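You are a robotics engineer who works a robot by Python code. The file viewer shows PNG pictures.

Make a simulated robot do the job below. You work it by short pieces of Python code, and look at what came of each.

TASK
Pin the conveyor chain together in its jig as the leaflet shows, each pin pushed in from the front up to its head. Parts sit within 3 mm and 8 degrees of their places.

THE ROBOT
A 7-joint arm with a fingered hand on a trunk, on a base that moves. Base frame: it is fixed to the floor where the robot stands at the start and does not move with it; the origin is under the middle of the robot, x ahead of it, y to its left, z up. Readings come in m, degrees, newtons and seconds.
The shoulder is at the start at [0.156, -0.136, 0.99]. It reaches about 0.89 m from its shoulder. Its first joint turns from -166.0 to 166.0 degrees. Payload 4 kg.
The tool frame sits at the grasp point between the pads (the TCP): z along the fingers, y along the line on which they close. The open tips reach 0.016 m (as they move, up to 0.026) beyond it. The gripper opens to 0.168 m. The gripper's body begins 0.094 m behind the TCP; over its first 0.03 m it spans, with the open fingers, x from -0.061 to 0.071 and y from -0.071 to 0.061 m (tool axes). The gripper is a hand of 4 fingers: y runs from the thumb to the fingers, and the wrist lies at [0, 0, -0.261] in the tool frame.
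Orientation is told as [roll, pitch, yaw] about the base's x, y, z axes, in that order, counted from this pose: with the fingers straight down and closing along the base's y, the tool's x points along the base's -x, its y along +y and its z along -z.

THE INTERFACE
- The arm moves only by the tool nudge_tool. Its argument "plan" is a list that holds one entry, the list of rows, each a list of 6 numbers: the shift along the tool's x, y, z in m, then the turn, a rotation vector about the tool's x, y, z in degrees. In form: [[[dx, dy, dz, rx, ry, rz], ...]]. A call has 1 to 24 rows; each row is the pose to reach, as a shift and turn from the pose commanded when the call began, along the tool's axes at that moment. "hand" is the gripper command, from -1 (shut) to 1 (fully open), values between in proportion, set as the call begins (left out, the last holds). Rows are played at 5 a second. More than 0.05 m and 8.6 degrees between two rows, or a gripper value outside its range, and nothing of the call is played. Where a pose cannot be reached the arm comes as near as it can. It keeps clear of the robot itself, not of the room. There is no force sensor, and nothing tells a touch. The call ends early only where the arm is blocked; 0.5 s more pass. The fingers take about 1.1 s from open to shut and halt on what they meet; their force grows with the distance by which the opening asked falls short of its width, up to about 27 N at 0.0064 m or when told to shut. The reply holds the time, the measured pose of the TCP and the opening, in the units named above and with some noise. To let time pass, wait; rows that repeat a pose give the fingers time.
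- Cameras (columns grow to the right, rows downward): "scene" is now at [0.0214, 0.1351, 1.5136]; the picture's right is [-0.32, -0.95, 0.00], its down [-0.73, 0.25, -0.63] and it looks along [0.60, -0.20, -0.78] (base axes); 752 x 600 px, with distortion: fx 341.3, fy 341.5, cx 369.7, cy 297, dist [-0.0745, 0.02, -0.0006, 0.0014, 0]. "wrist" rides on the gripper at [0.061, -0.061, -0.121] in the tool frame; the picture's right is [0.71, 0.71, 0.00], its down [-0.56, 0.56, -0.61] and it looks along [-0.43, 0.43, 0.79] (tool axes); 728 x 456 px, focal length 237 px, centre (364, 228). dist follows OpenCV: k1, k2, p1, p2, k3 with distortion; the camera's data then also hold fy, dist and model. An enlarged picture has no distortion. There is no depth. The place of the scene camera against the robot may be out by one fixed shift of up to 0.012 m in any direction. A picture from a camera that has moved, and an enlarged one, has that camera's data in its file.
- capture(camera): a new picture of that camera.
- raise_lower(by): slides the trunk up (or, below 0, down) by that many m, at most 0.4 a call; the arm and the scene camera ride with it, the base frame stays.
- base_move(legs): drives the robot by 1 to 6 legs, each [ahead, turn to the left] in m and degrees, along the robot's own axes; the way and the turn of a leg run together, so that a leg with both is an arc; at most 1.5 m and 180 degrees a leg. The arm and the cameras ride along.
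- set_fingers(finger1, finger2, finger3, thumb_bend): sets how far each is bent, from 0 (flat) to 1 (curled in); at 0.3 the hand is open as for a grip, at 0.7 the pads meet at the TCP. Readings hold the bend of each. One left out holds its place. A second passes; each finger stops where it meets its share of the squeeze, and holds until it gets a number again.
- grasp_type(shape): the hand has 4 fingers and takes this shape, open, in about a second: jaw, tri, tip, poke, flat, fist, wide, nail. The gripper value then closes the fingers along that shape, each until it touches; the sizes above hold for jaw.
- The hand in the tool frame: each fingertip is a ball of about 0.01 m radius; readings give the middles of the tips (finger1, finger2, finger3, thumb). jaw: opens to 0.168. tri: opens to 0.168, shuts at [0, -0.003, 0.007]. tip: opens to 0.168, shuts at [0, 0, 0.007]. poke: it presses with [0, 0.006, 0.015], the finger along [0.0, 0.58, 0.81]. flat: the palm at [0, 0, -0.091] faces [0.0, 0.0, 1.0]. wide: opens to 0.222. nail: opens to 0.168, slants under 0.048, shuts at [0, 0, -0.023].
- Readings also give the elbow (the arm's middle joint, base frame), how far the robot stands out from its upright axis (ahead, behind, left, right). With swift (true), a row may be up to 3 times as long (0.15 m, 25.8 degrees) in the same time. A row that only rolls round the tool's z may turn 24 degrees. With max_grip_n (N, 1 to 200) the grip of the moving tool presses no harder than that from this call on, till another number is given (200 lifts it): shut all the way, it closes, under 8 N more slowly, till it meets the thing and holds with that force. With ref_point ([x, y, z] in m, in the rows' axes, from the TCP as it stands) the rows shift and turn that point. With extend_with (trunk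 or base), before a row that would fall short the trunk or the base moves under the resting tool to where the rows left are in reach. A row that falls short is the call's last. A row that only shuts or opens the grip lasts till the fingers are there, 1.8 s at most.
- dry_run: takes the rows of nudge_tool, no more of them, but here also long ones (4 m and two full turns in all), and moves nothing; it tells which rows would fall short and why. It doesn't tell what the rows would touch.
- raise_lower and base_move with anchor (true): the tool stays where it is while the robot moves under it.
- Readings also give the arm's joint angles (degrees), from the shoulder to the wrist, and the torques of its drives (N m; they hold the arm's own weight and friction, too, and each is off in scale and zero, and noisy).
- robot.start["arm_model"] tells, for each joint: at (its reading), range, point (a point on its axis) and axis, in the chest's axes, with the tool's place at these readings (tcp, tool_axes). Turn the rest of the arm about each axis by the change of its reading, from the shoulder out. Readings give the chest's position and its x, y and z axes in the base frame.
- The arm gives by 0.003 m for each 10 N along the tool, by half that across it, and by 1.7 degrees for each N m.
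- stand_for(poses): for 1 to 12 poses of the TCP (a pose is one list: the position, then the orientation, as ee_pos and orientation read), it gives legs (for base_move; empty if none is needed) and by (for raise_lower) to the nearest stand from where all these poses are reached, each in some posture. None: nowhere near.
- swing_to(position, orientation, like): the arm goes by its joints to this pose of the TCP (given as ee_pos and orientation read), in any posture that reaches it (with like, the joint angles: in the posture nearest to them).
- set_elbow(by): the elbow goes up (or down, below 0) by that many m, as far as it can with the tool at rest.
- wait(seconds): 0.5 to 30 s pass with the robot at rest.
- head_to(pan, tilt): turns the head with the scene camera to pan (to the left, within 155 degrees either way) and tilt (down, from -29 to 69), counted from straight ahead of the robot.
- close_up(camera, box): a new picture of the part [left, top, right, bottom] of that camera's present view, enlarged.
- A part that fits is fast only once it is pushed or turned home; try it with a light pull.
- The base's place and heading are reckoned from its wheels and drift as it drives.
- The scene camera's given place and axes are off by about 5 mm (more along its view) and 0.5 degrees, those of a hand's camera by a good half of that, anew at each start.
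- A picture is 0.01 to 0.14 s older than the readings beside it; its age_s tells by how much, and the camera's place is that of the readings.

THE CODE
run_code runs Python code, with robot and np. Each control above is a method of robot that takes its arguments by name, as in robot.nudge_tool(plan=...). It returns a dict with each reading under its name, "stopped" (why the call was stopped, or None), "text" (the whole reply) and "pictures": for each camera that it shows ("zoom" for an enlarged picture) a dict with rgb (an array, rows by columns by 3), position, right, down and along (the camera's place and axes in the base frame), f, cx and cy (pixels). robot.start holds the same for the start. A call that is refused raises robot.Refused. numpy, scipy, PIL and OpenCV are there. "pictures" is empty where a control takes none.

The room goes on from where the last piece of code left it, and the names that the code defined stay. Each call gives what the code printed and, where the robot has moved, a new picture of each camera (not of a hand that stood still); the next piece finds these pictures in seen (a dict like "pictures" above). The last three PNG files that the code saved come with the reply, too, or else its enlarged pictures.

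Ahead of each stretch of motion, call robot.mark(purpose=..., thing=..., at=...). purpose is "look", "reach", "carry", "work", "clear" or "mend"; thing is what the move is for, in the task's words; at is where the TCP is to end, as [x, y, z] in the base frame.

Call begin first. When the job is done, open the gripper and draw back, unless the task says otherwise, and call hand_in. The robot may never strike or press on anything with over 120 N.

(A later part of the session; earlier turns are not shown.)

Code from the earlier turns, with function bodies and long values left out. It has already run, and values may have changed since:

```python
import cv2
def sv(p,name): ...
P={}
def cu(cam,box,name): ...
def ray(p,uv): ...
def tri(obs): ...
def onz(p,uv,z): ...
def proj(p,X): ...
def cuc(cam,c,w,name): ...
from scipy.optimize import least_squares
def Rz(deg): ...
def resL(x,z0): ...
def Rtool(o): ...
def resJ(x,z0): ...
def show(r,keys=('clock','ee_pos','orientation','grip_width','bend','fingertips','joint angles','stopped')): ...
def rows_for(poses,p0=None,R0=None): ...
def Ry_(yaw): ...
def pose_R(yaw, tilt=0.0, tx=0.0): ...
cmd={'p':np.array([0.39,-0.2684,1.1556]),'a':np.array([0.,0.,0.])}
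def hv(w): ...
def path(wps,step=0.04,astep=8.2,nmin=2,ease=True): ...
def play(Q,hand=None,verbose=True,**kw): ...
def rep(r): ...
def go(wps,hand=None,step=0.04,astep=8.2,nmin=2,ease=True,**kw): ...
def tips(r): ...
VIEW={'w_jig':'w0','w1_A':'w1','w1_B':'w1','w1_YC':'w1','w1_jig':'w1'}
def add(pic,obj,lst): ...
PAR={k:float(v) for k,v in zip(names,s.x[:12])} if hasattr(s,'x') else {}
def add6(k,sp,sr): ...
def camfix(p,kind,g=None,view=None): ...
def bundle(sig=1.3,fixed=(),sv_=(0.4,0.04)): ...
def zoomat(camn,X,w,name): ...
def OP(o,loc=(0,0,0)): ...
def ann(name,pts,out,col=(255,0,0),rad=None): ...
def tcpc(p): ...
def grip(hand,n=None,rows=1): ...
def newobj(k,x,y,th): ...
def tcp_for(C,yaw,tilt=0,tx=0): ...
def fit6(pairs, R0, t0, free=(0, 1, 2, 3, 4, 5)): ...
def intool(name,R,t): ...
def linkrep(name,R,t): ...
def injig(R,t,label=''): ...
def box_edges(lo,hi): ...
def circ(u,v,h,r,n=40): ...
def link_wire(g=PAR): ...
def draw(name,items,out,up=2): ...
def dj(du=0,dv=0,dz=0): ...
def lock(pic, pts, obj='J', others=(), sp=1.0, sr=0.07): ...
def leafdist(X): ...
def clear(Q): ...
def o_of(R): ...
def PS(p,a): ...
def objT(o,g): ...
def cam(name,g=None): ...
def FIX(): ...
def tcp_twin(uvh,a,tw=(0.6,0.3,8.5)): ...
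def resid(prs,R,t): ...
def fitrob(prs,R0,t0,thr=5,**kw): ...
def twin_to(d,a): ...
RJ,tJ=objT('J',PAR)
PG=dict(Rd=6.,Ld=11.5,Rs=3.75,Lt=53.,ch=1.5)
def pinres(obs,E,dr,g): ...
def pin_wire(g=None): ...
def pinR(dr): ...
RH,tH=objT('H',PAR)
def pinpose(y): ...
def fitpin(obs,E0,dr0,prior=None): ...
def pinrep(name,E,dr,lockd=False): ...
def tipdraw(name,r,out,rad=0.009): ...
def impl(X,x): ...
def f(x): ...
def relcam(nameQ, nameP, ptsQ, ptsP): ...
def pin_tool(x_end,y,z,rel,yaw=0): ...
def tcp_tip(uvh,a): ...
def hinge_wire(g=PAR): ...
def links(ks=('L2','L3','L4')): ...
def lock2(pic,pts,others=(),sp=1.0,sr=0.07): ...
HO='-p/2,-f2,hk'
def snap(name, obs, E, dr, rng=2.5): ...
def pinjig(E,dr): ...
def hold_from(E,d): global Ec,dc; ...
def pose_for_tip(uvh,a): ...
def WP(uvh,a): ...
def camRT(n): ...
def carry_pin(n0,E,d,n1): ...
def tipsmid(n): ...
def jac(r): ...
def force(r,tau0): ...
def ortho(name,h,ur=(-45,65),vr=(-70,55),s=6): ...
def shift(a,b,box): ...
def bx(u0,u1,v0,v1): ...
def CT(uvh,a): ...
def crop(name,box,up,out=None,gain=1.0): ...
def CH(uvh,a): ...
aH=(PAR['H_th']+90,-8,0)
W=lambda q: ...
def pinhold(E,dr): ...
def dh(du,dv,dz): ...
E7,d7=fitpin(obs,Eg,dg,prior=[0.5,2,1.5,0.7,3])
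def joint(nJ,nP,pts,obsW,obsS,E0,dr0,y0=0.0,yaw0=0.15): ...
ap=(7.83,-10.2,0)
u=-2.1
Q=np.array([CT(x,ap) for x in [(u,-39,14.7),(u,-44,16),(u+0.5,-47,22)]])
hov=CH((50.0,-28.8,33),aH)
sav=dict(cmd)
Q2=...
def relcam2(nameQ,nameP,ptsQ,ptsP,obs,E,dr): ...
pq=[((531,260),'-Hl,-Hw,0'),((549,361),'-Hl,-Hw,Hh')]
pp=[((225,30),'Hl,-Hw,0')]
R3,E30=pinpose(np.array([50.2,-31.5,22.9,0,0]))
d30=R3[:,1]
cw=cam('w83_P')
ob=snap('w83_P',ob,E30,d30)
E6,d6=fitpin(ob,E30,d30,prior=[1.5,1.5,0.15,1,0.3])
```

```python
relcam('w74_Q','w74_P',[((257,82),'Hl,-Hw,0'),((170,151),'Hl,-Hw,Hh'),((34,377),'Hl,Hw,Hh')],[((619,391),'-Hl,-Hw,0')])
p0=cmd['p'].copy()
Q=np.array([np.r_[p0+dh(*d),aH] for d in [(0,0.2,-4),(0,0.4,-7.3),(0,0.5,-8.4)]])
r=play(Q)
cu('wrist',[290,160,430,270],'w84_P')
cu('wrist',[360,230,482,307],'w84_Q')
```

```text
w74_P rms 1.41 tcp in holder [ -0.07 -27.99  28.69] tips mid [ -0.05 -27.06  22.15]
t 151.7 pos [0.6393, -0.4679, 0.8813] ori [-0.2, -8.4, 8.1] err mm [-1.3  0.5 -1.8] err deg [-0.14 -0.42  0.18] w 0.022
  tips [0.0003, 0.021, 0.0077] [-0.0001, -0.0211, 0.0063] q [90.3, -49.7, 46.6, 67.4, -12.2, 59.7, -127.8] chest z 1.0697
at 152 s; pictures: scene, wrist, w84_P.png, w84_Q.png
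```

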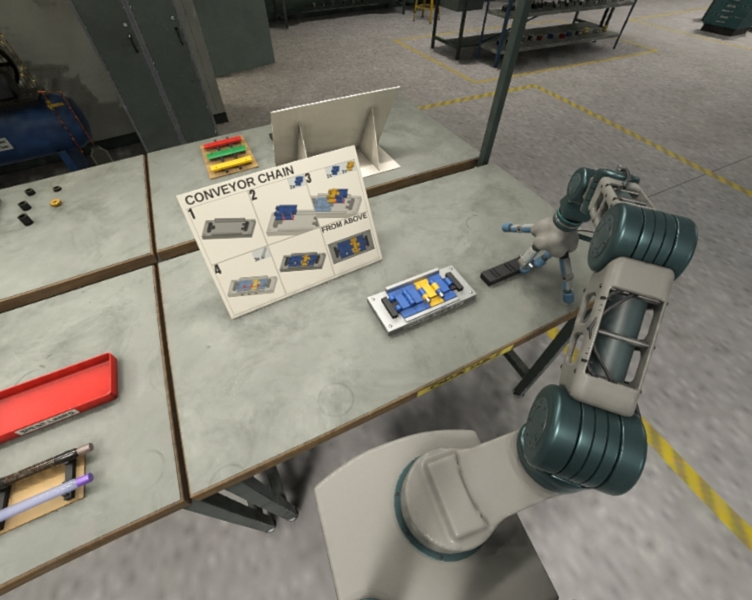

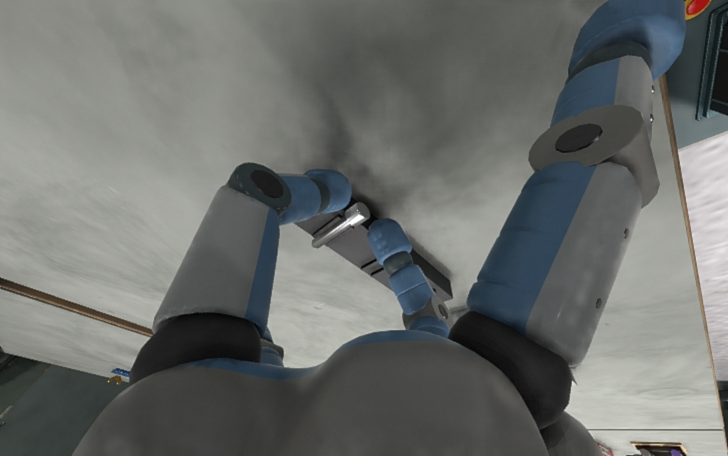

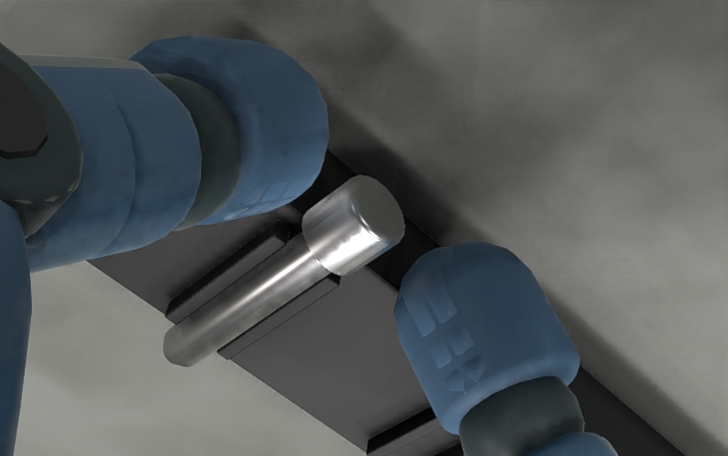

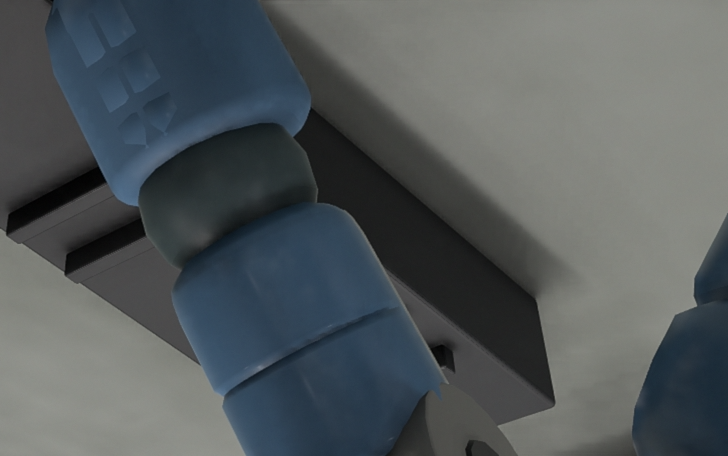

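```python
pq=[((537,299),'-Hl,-Hw,0'),((556,404),'-Hl,-Hw,Hh')]
cw=cam('w84_P')
ob=[(cw,'end',[(362,175),(388,189),(404,215),(402,236)]),(cw,'head',[(328,196),(373,257)]),(cw,'sh',[(303,226),(314,257),(342,275)]),(cw,'shaft',[(280,249),(190,314),(303,292),(222,347)])]
ob=snap('w84_P',ob,E30,d30)
def relcam3(nameQ,nameP,ptsQ,obs,E,dr):
    v='v_'+nameQ;VIEW[nameQ]=VIEW[nameP]=v
    def res(x):
        g=dict(PAR);g.update({f'{v}_{i}':(x[i] if i<3 else 0.) for i in range(6)})
        c=cam(nameP,g)
        return np.r_[np.concatenate([proj(cam(nameQ,g),RH@np.array(eval(s,{},PAR),float)/1000+tH)[0]-uv for uv,s in ptsQ]),pinres([(c,k,p) for _,k,p in obs],E,dr,PG)]
    so=least_squares(res,np.zeros(3),loss='soft_l1');PAR.update({f'{v}_{i}':(float(so.x[i]) if i<3 else 0.) for i in range(6)})
    tp,Rt=tcpc(P[nameP]);tp=tp+so.x/1000;print(nameP,'rms',so.fun.std().round(2),'tips mid',(RH.T@(tp+Rt@[0,0,0.0066]-tH)*1000).round(2),'cmd',(RH.T@(cmd['p']+cmd['R']@[0,0,0.0066]-tH)*1000).round(2))
relcam3('w84_Q','w84_P',pq,ob,E30,d30)
draw('w84_P',[(pin_wire(),R3,E30,(255,0,0))],'o1.png')
```

```text
w84_P rms 0.87 tips mid [ 49.93 -28.68  23.42] cmd [ 50.  -28.3  24.6]
at 152 s; pictures: o1.png
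```

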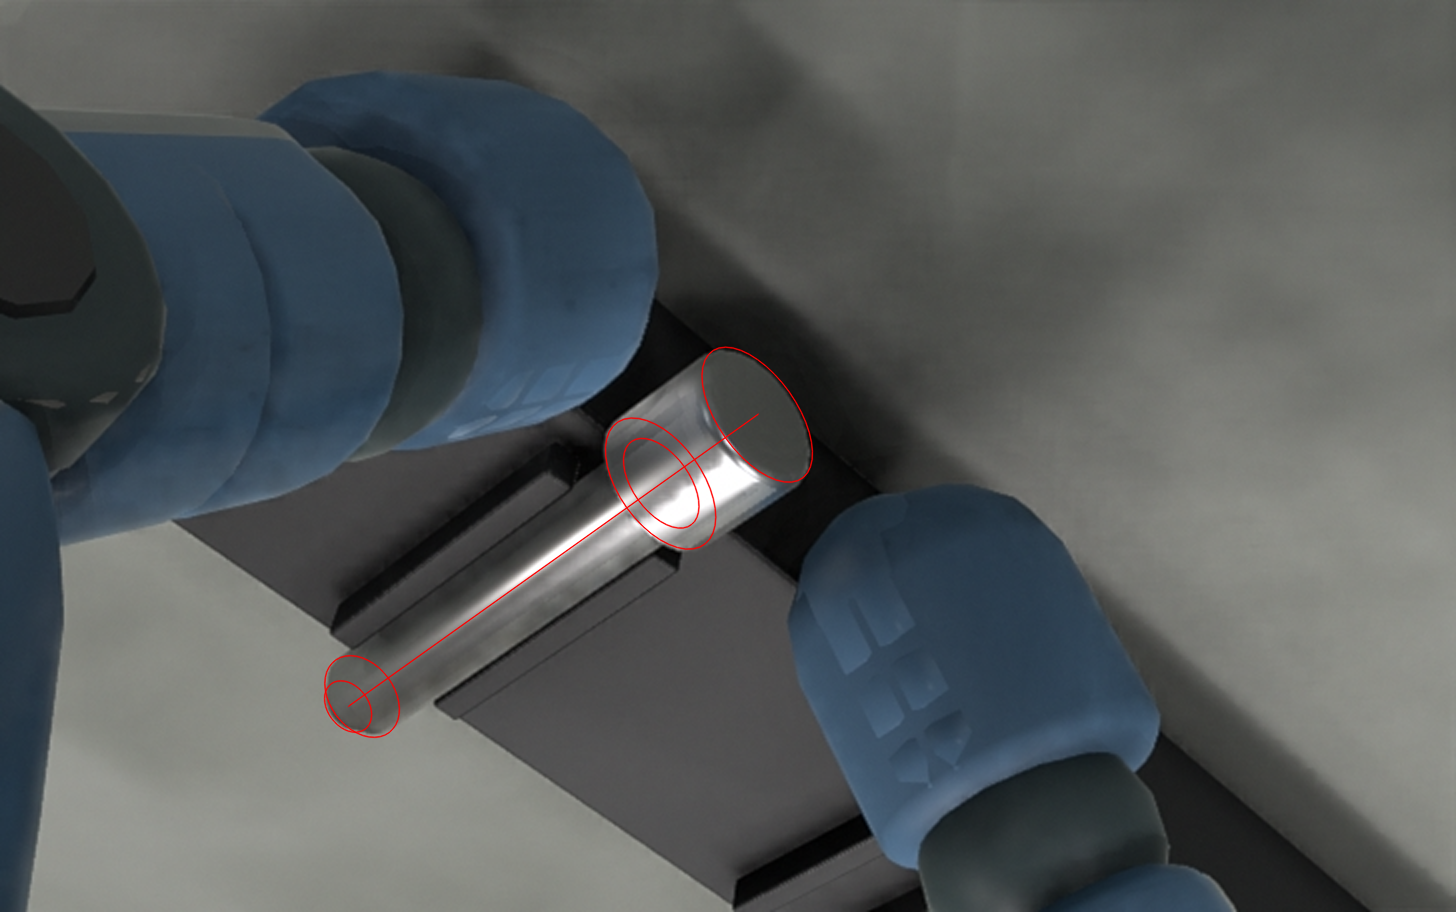

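```python
p1=cmd['p']+dh(0.2,1.0,-0.8)
r=play(np.array([np.r_[p1,aH]]))
r=grip(-1,8,rows=3)
cu('wrist',[290,160,430,270],'w85_P')
if 0.007<r['grip_width']<0.012:
    robot.mark(purpose='carry',thing='third pin to the left hinge',at=[float(x) for x in CT((-39,-74,11),(7.83,-11.8,0))[:3]])
    p0=cmd['p'].copy()
    Q=np.array([np.r_[p0+dh(*d),aH] for d in [(0,0,0.3),(0,0,2.5),(0,-0.3,8),(-1,-1,16)]])
    r=play(Q)
    print(r['bend'])
    cu('wrist',[280,185,402,262],'w86_P')
    zoomat('scene',OP('H',(50,-20,30)),64,'s86_H')
```

```text
t 152.0 pos [0.6399, -0.4684, 0.8824] ori [-0.2, -8.4, 8.1] err mm [-1.7  0.1  0.1] err deg [-0.14 -0.42  0.18] w 0.022
  tips [0.0003, 0.021, 0.0077] [-0.0001, -0.0211, 0.0063] q [90.1, -49.6, 46.7, 67.2, -12.3, 59.8, -127.8] chest z 1.0697
t 153.5 pos [0.6399, -0.4684, 0.8822] ori [-0.2, -8.4, 8.1] err mm [-1.7  0.1 -0.1] err deg [-0.14 -0.42  0.18] w 0.0081
  tips [0.0006, 0.0141, 0.0056] [-0.0006, -0.0115, 0.006] q [90.1, -49.6, 46.7, 67.2, -12.2, 59.8, -127.8] chest z 1.0697
  torques [0.15, 0.28, -18.02, -5.98, -0.12, -0.23, -0.05] bend [0.14, 0.68, 0.15, 0.68]
t 154.8 pos [0.6392, -0.4669, 0.8974] ori [0.0, -8.0, 8.1] err mm [-1.2  0.7 -0.9] err deg [-0.    0.    0.21] w 0.0081
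  tips [0.0006, 0.0141, 0.0056] [-0.0006, -0.0115, 0.006] q [89.4, -48.8, 45.1, 66.8, -12.8, 62.2, -127.1] chest z 1.0697
[0.27, 0.68, 0.25, 0.68]
at 155 s; pictures: scene, wrist, w85_P.png, w86_P.png, s86_H.png
```

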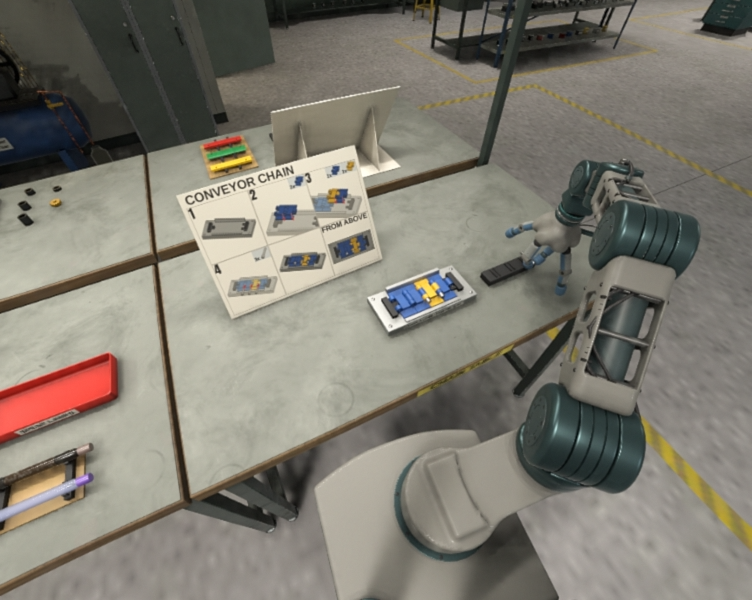

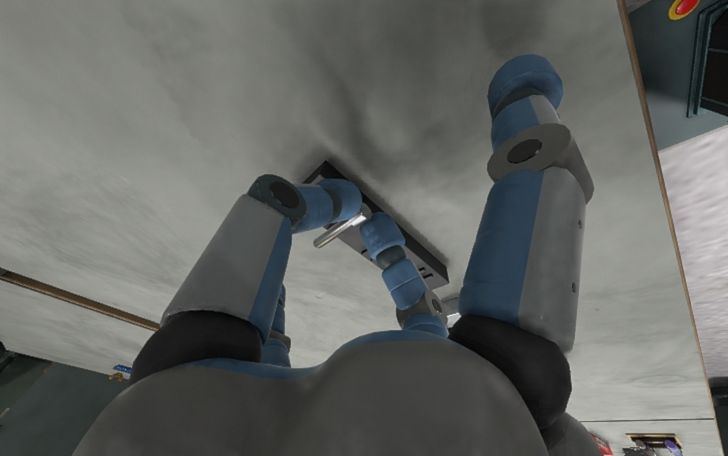

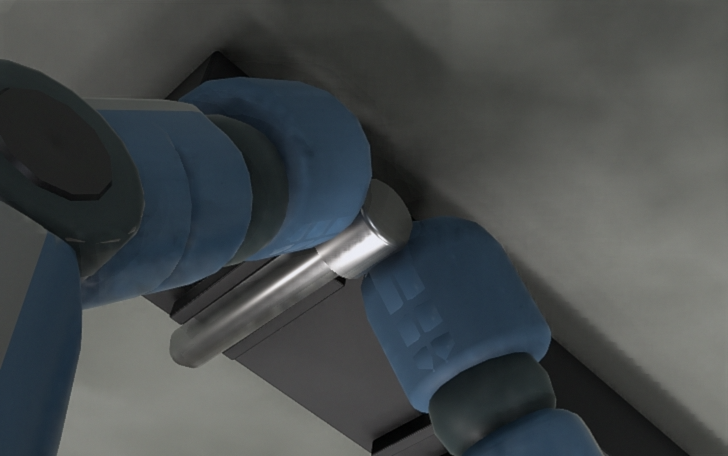

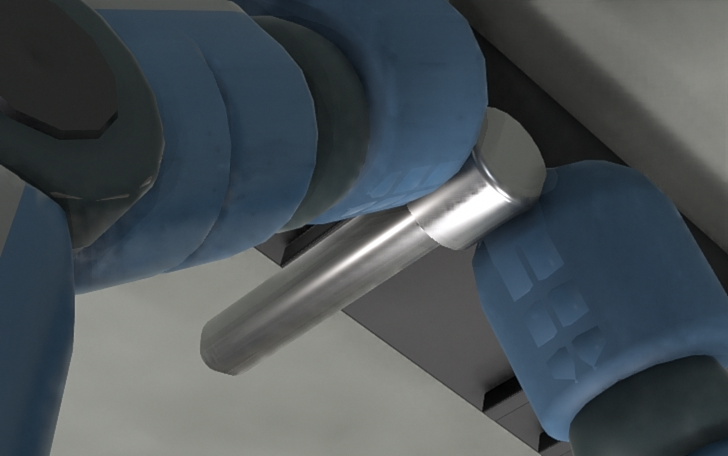

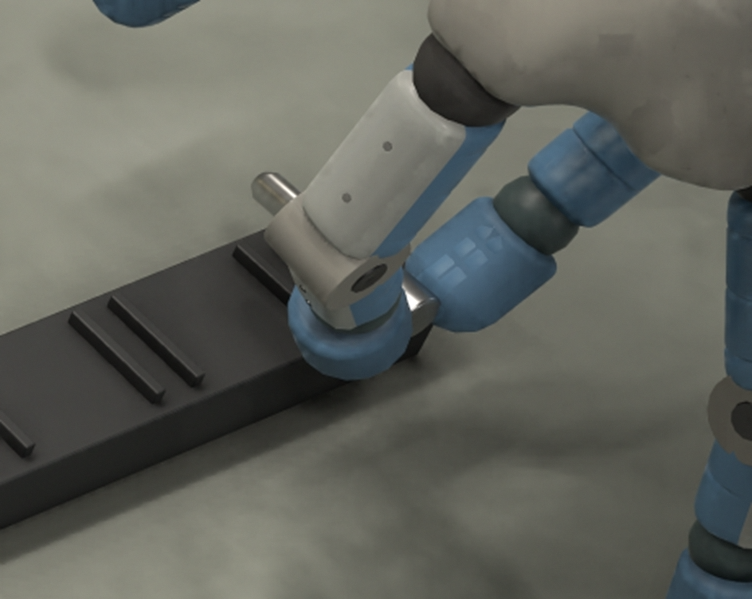

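```python
Eg,dg=carry_pin('w75_P',E7,d7,'w86_P')
cw=cam('w86_P')
obs=[(cw,'end',[(494,107),(520,121),(540,152),(545,178),(540,200)]),(cw,'head',[(505,227)]),(cw,'sh',[(409,210),(426,236),(455,250)]),(cw,'shaft',[(350,223),(300,258),(225,310),(415,262),(340,312),(255,364)]),(cw,'tip',[(201,342),(209,363)])]
obs=snap('w86_P',obs[:4],Eg,dg)+obs[4:]
E11,d11=fitpin(obs,Eg,dg,prior=[0.4,2,1.5,0.5,3]);pinrep('w86_P',E11,d11)
draw('w86_P',[(pin_wire(),pinR(d11),E11,(255,0,0))],'o1.png')
zoomat('scene',OP('J',(-38,-5,12)),56,'s86_J')
draw('s86_J',links(('L1','L2','L3','L4')),'o2.png')
```

```text
pin rms 1.45 sd [0.24 0.33 0.42 0.19 0.27]
  grip point in tool [-0.43  0.21  5.4 ] dir: yaw 0.3 pitch down rel tool 10.8 world pitch down 2.8
at 155 s; pictures: o1.png, s86_J.png, o2.png
```

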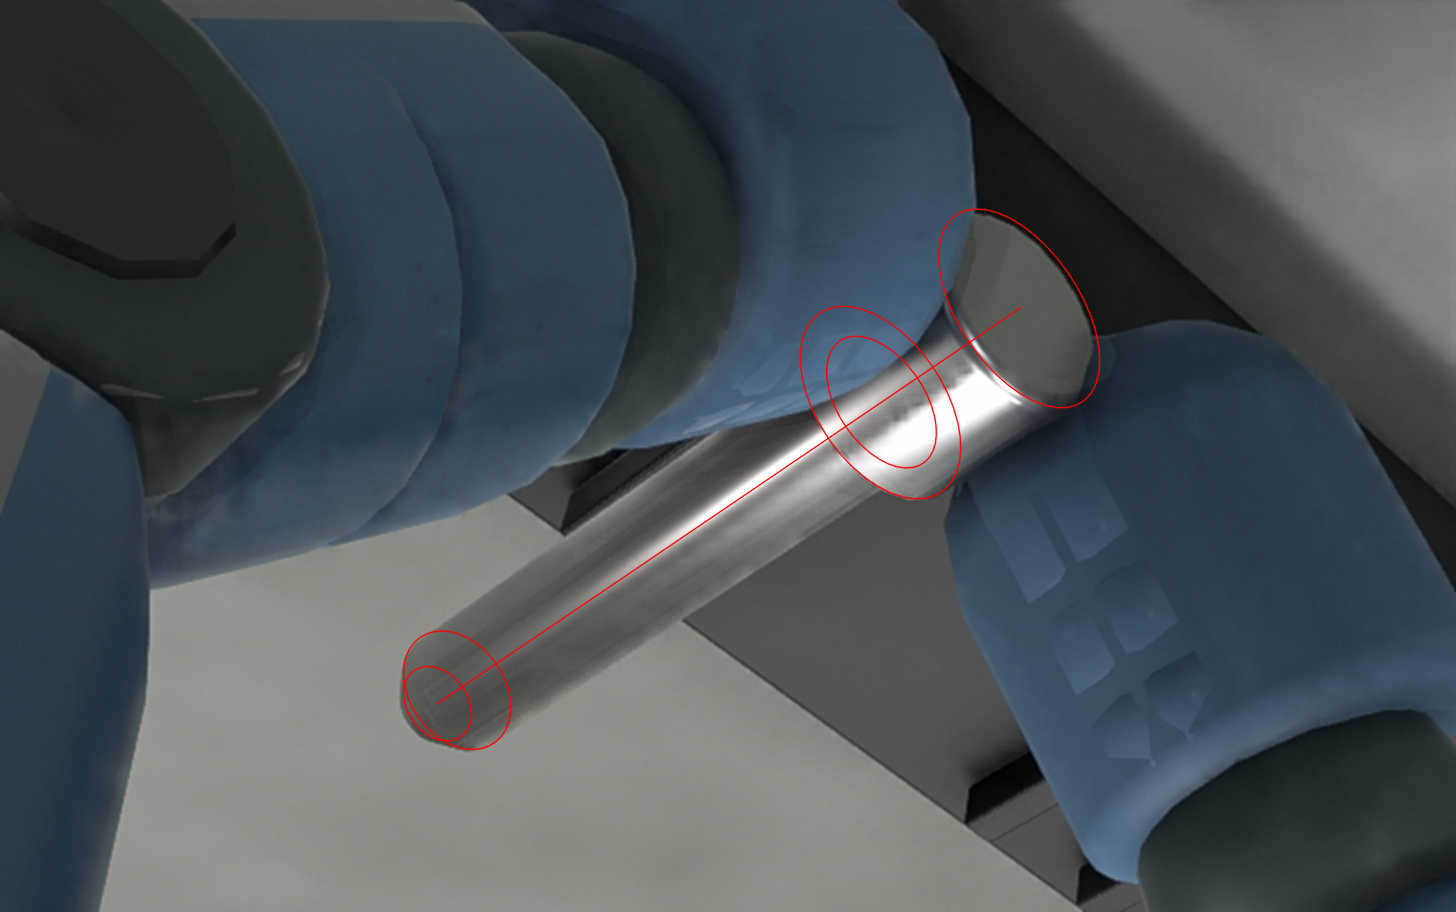

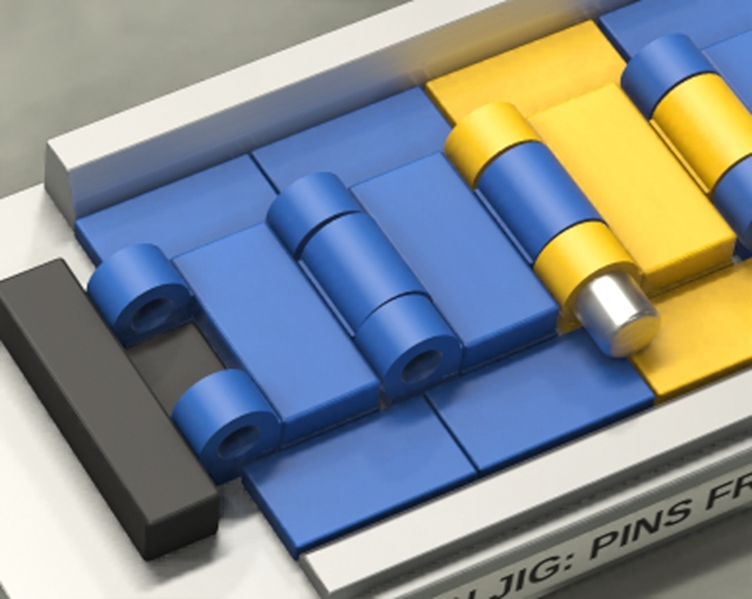

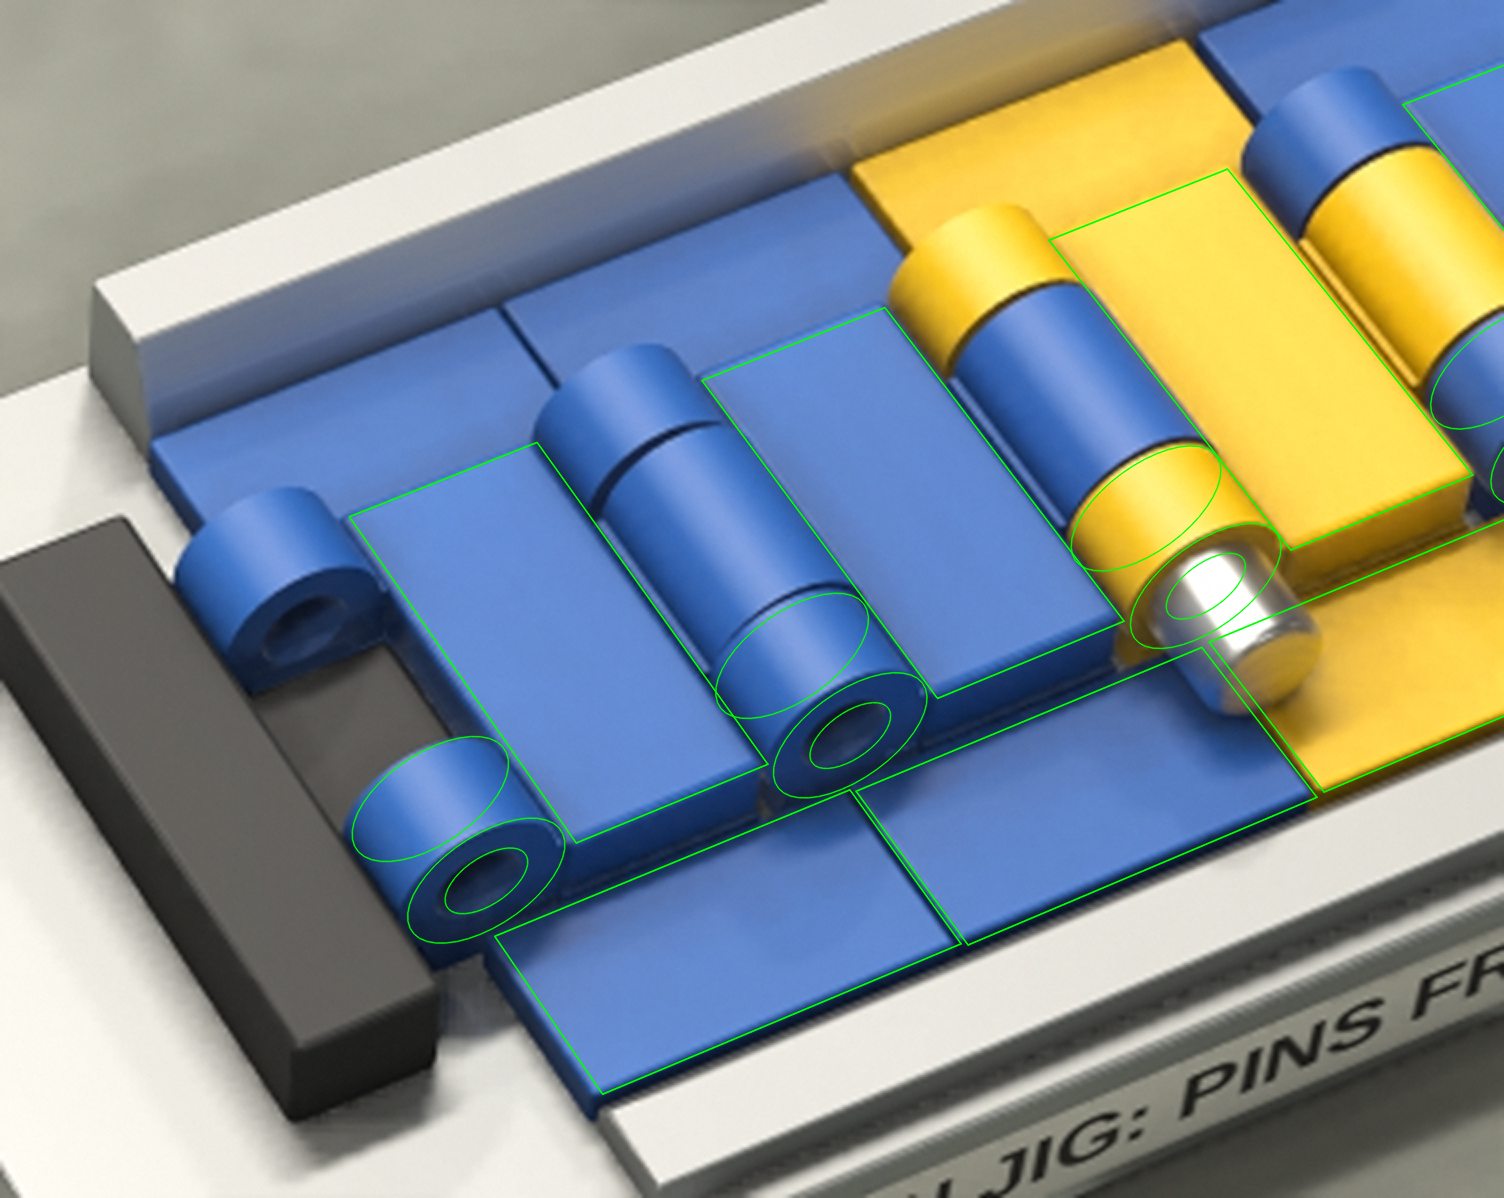

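```python
def shift3(nA,nB,u0,u1,v0,v1,h):
    A=ortho(nA,h,(u0,u1),(v0,v1),8).astype(np.float32).mean(2);B=ortho(nB,h,(u0,u1),(v0,v1),8).astype(np.float32).mean(2)
    Wm=np.eye(2,3,dtype=np.float32);cc,_=cv2.findTransformECC(A,B,Wm,cv2.MOTION_TRANSLATION,(3,200,1e-6),None,5);return (Wm[:,2]*[1,-1]/8).round(2),round(cc,3)
zoomat('scene',OP('J',(-45,-20,12)),80,'s86_K')
for nm,b in dict(railend=(-82,-66,-56,-44,3.8),text=(-70,-52,-68,-56,3.8),L2hole=(-48,-31,-27,-14,11.4),L1wing=(-78,-66,-42,-26,4),L12gap=(-44,-33,-43,-26,4),L1body=(-66,-48,-26,-14,11.3)).items():
    try: print(nm,shift3('s77_Z','s86_K',*b),shift3('s79_Z','s86_K',*b))
    except Exception as e: print(nm,'fail',e)
draw('s86_K',links(('L1','L2','L3','L4')),'o2.png')
```

```text
railend (array([-0.09,  0.19]), 0.998) (array([-0.14,  0.22]), 0.998)
text (array([-0.09,  0.18]), 0.976) (array([-0.13,  0.23]), 0.994)
L2hole (array([-0.26,  0.72]), 0.991) (array([-0.32,  0.75]), 0.991)
L1wing (array([-0.29,  0.17]), 0.987) (array([-0.34,  0.22]), 0.998)
L12gap (array([-0.32,  0.22]), 0.9) (array([-0.37,  0.22]), 0.921)
L1body (array([-0.32,  0.12]), 0.998) (array([-0.35,  0.16]), 0.994)
at 155 s; pictures: s86_K.png, o2.png
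```

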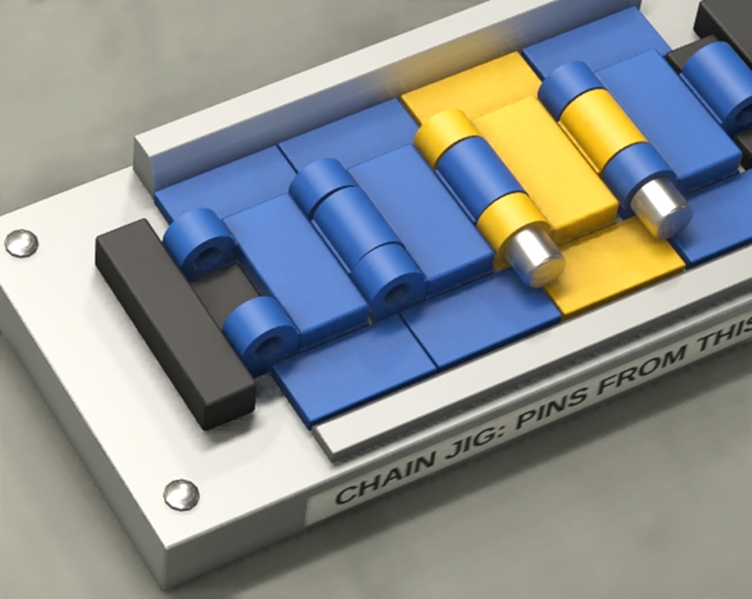

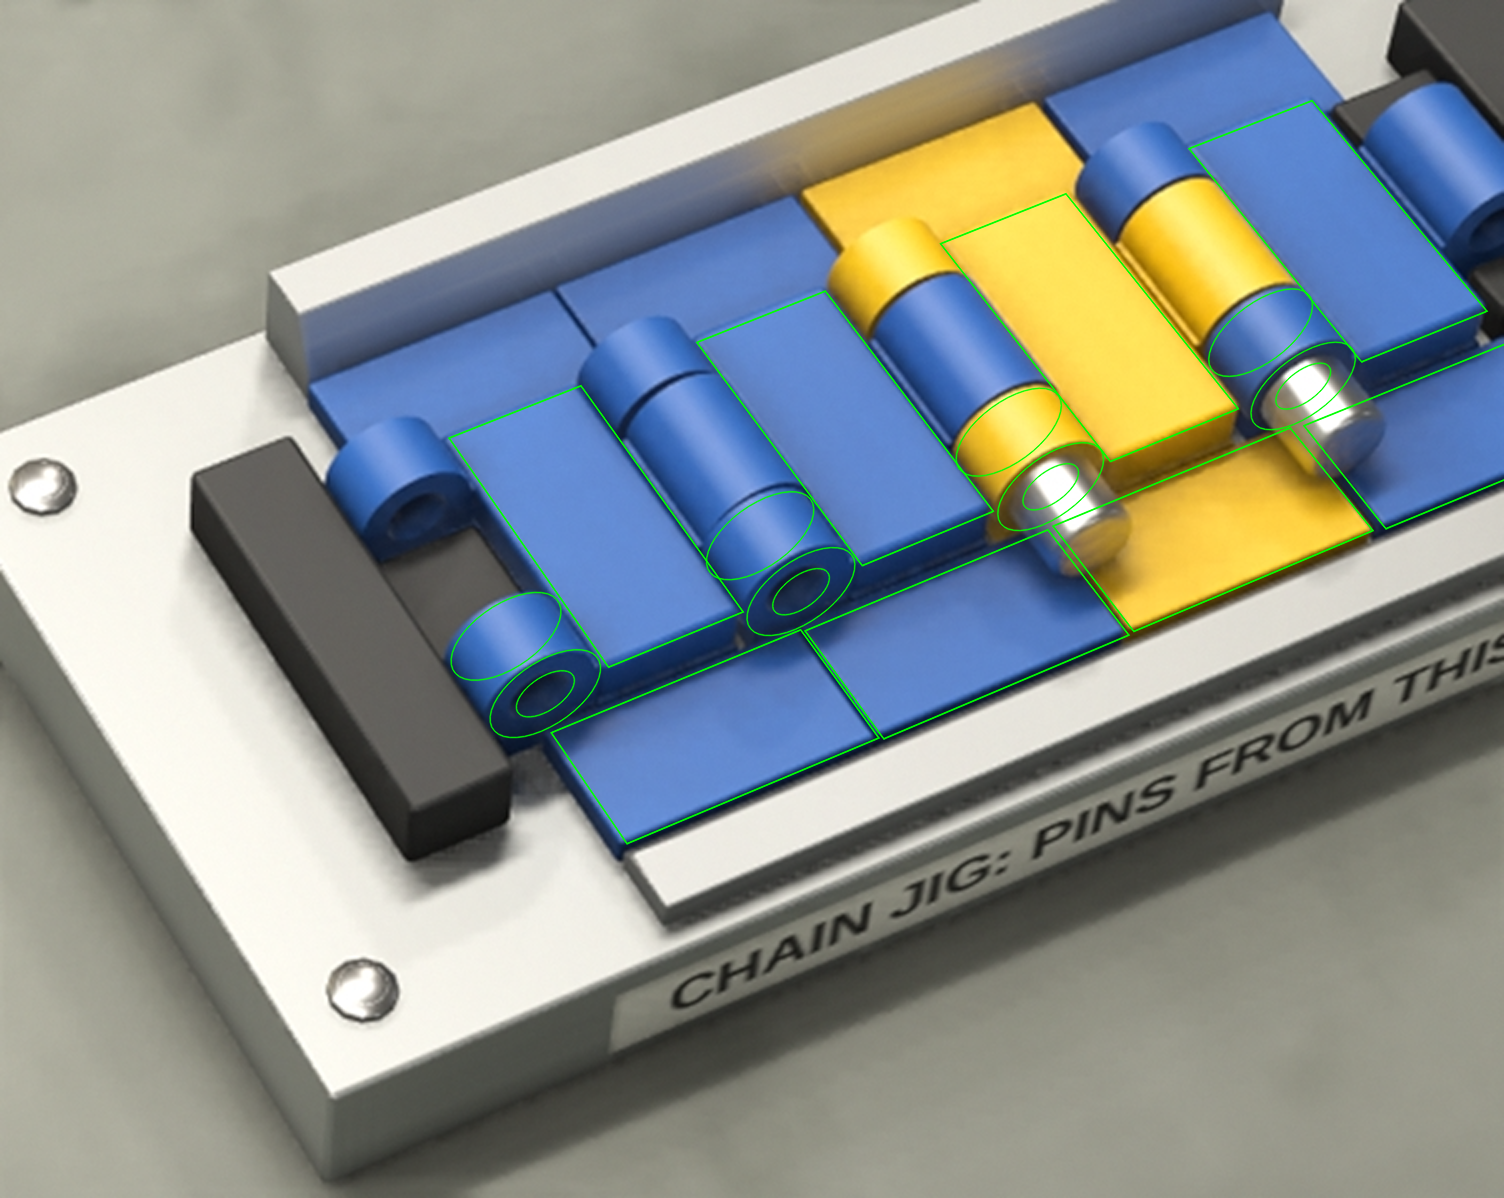

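```python
for k,d in (('L1',(-0.2,0.0)),('L2',(-0.18,0.53))):
    s=dj(d[0],d[1],0)*1000;PAR[k+'_x']+=s[0];PAR[k+'_y']+=s[1]
tp,Rt=tcpc(P['w86_P'])
Ec=Rt.T@(E11-tp);dc=Rt.T@d11;print(Ec*1000,dc)
a=(7.83,-11.3,0)
Q=path([WP((245,-18,36),(7.85,-8.8,0)),WP((120,-27,37),(7.83,-10.4,0)),WP((-2,-27.5,33),a),WP((-33.5,-26,23),a),WP((-38.9,-23.8,14.3),a)],step=0.035)
print(np.array([RJ.T@(q[:3]+pose_R(*q[3:])@(Ec+dc*PG['Lt']/1000)-tJ)*1000 for q in Q]).round(1),clear(Q))
r=play(Q)
print(r['bend'],r['joint torques']);print(((tips(r)-tJ)@RJ*1000).round(1))
cu('wrist',[280,185,402,262],'w87_P')
cu('wrist',[280,228,402,305],'w87_J')
zoomat('scene',OP('J',(-39,-45,12)),64,'s87_Z')
```

```text
[4.2811 0.1824 4.4973] [-0.9823  0.0052  0.1872]
[[292.5  -4.9  25.2]
 [261.3 -14.6  34.3]
 [228.1 -20.4  36.2]
 [194.3 -23.7  36.5]
 [160.5 -25.6  36.8]
 [126.7 -26.8  37. ]
 [ 92.8 -27.7  36.9]
 [ 58.9 -28.2  36.3]
 [ 25.1 -28.1  34.9]
 [ -8.7 -27.3  32.1]
 [-32.5 -26.1  23.7]
 [-38.9 -23.8  14.3]] 0.15
t 157.7 pos [0.5659, -0.1247, 0.8899] ori [-0.2, -11.3, 8.0] err mm [-1.9  1.7 -0.8] err deg [-0.19 -0.03  0.13] w 0.008
  tips [0.0006, 0.0141, 0.0056] [-0.0006, -0.0115, 0.006] q [101.4, -107.0, 13.4, 119.7, -0.3, 35.6, -92.2] chest z 1.0691
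[0.27, 0.68, 0.27, 0.68] [0.09, 0.58, -10.68, -5.43, -0.05, -0.42, -0.1]
[[ -40.  -170.6   -6. ]
 [ -54.4  -74.9   12.6]
 [ -39.7   20.8   31.5]
 [ -28.8  -73.6   12.6]]
at 158 s; pictures: scene, wrist, w87_P.png, w87_J.png, s87_Z.png
```

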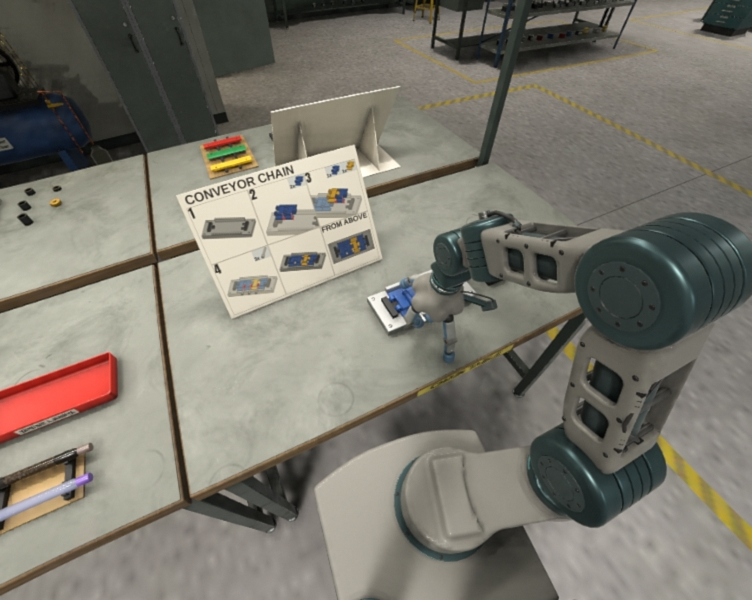

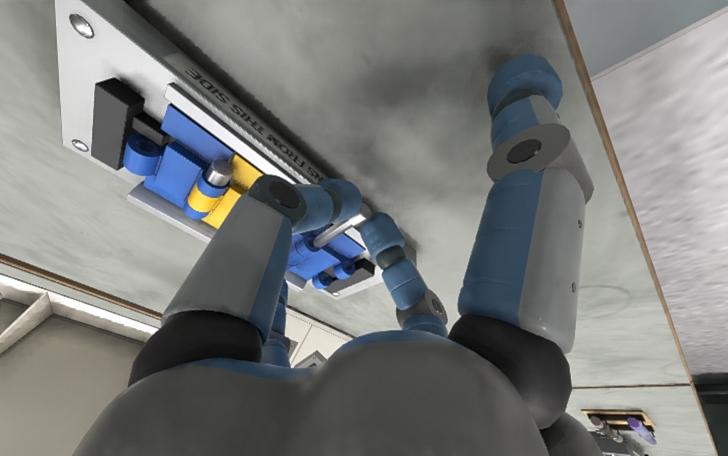

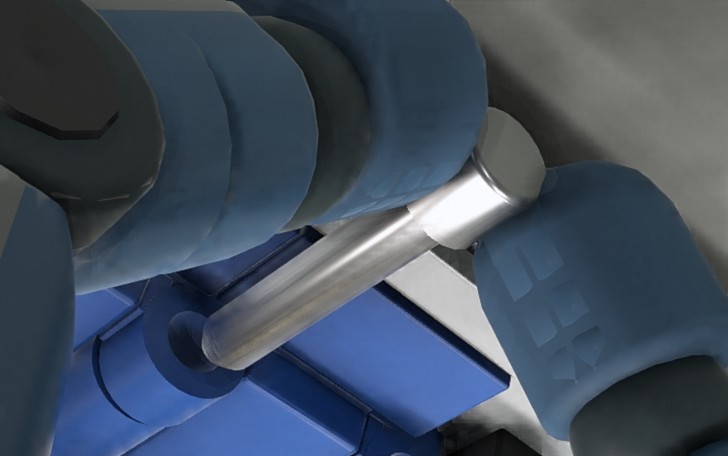

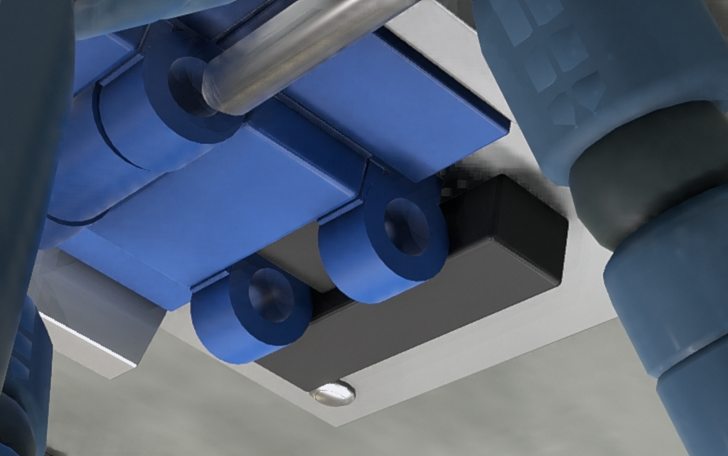

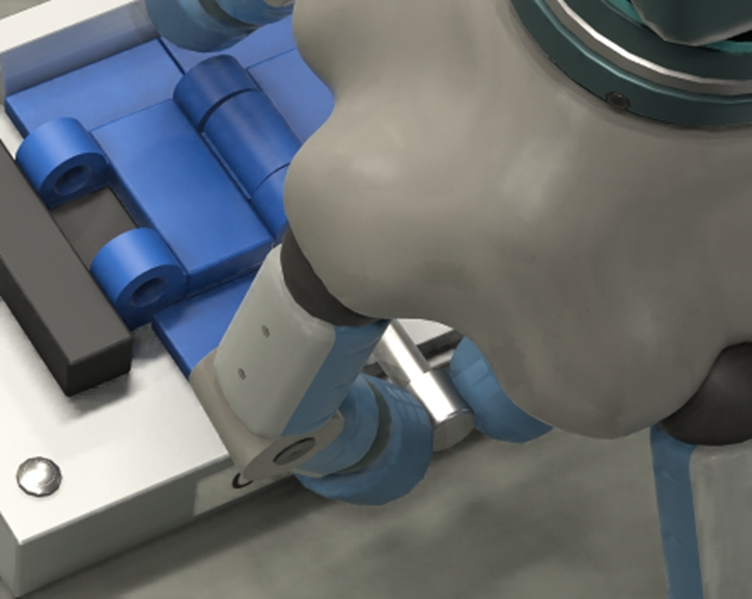

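```python
ptsJ=[((192,86),'L2',HO),((406.5,226.5),'L1',HO),((270.5,295),'L1','-p/2,f1,hk'),((492,236),'J','-s1,-sw,sh'),((559,284),'J','-s2,-sw,sh')]
lock2('w87_J',ptsJ,others=('w87_P',))
lock2('s87_Z',[((148.5,290),'L1',HO),((71,180),'L1','-p/2,f1,hk')])
Eg,dg=carry_pin('w86_P',E11,d11,'w87_P');pinjig(Eg,dg)
cw=cam('w87_P');cs=cam('s87_Z')
obs=[(cw,'end',[(494,107),(520,121),(540,152),(545,178)]),(cw,'head',[(505,227)]),(cw,'sh',[(409,210),(426,236),(455,249)]),(cw,'shaft',[(345,225),(300,255),(228,305),(415,261),(340,309),(255,360)]),(cw,'tip',[(202,339),(210,359)])]
obs=snap('w87_P',obs[:4],Eg,dg)+obs[4:]
os_=snap('s87_Z',[(cs,'end',[(474,421),(466,438),(448,449),(436,448)]),(cs,'head',[(456,388)]),(cs,'shaft',[(412,341),(385,370)])],Eg,dg)
E12,d12=joint('w87_J','w87_P',ptsJ,obs,os_,Eg,dg,y0=0.1,yaw0=0.3)
draw('w87_J',links(('L1','L2'))+[(pin_wire(),pinR(d12),E12,(255,0,0))],'o1.png')
draw('s87_Z',links(('L1','L2'))+[(pin_wire(),pinR(d12),E12,(255,0,0))],'o2.png')
```

```text
lock w87_J [-0.1   1.29  0.43  0.02  0.02 -0.03] rms 1.86
  lock s87_Z [-0.19 -0.32  0.07 -0.02  0.   -0.02] rms 0.73
  in jig: end [-40.77 -78.31  13.97] tip [-41.02 -25.09  14.34] yaw(to +u) -0.28 pitch up 0.39
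  joint rms 1.66 cam [ 0.24  1.79  0.16  0.03  0.06 -0.1 ] res [ 2.   0.1 -3.9 -2.6 -2.6 -1.7  0.2  1.5  3.4  1.2  0.8  0.7  0.4 -2.4  6.  -0.1 -0.2  0.3 -1.2 -0.7 -0.6 -1.3 -0.7 -0.7  0.5 -0.2 -2.2  0.3  0.3
 -0.1 -1.1  0.7 -1.5  0.2  1.2  0.1  0.3  0.6 -1.   0.3 -0.9]
  in jig: end [-41.21 -77.74  13.56] tip [-41.33 -24.53  13.16] yaw(to +u) -0.13 pitch up -0.43
  grip point in tool [-0.55  0.2   5.63] dir: yaw 0.1 pitch down rel tool 11.6 world pitch down 0.4
tips mid in jig [-41.02 -73.26  12.28] cmd tips mid [-38.44 -72.37  12.4 ]
at 158 s; pictures: o1.png, o2.png
```

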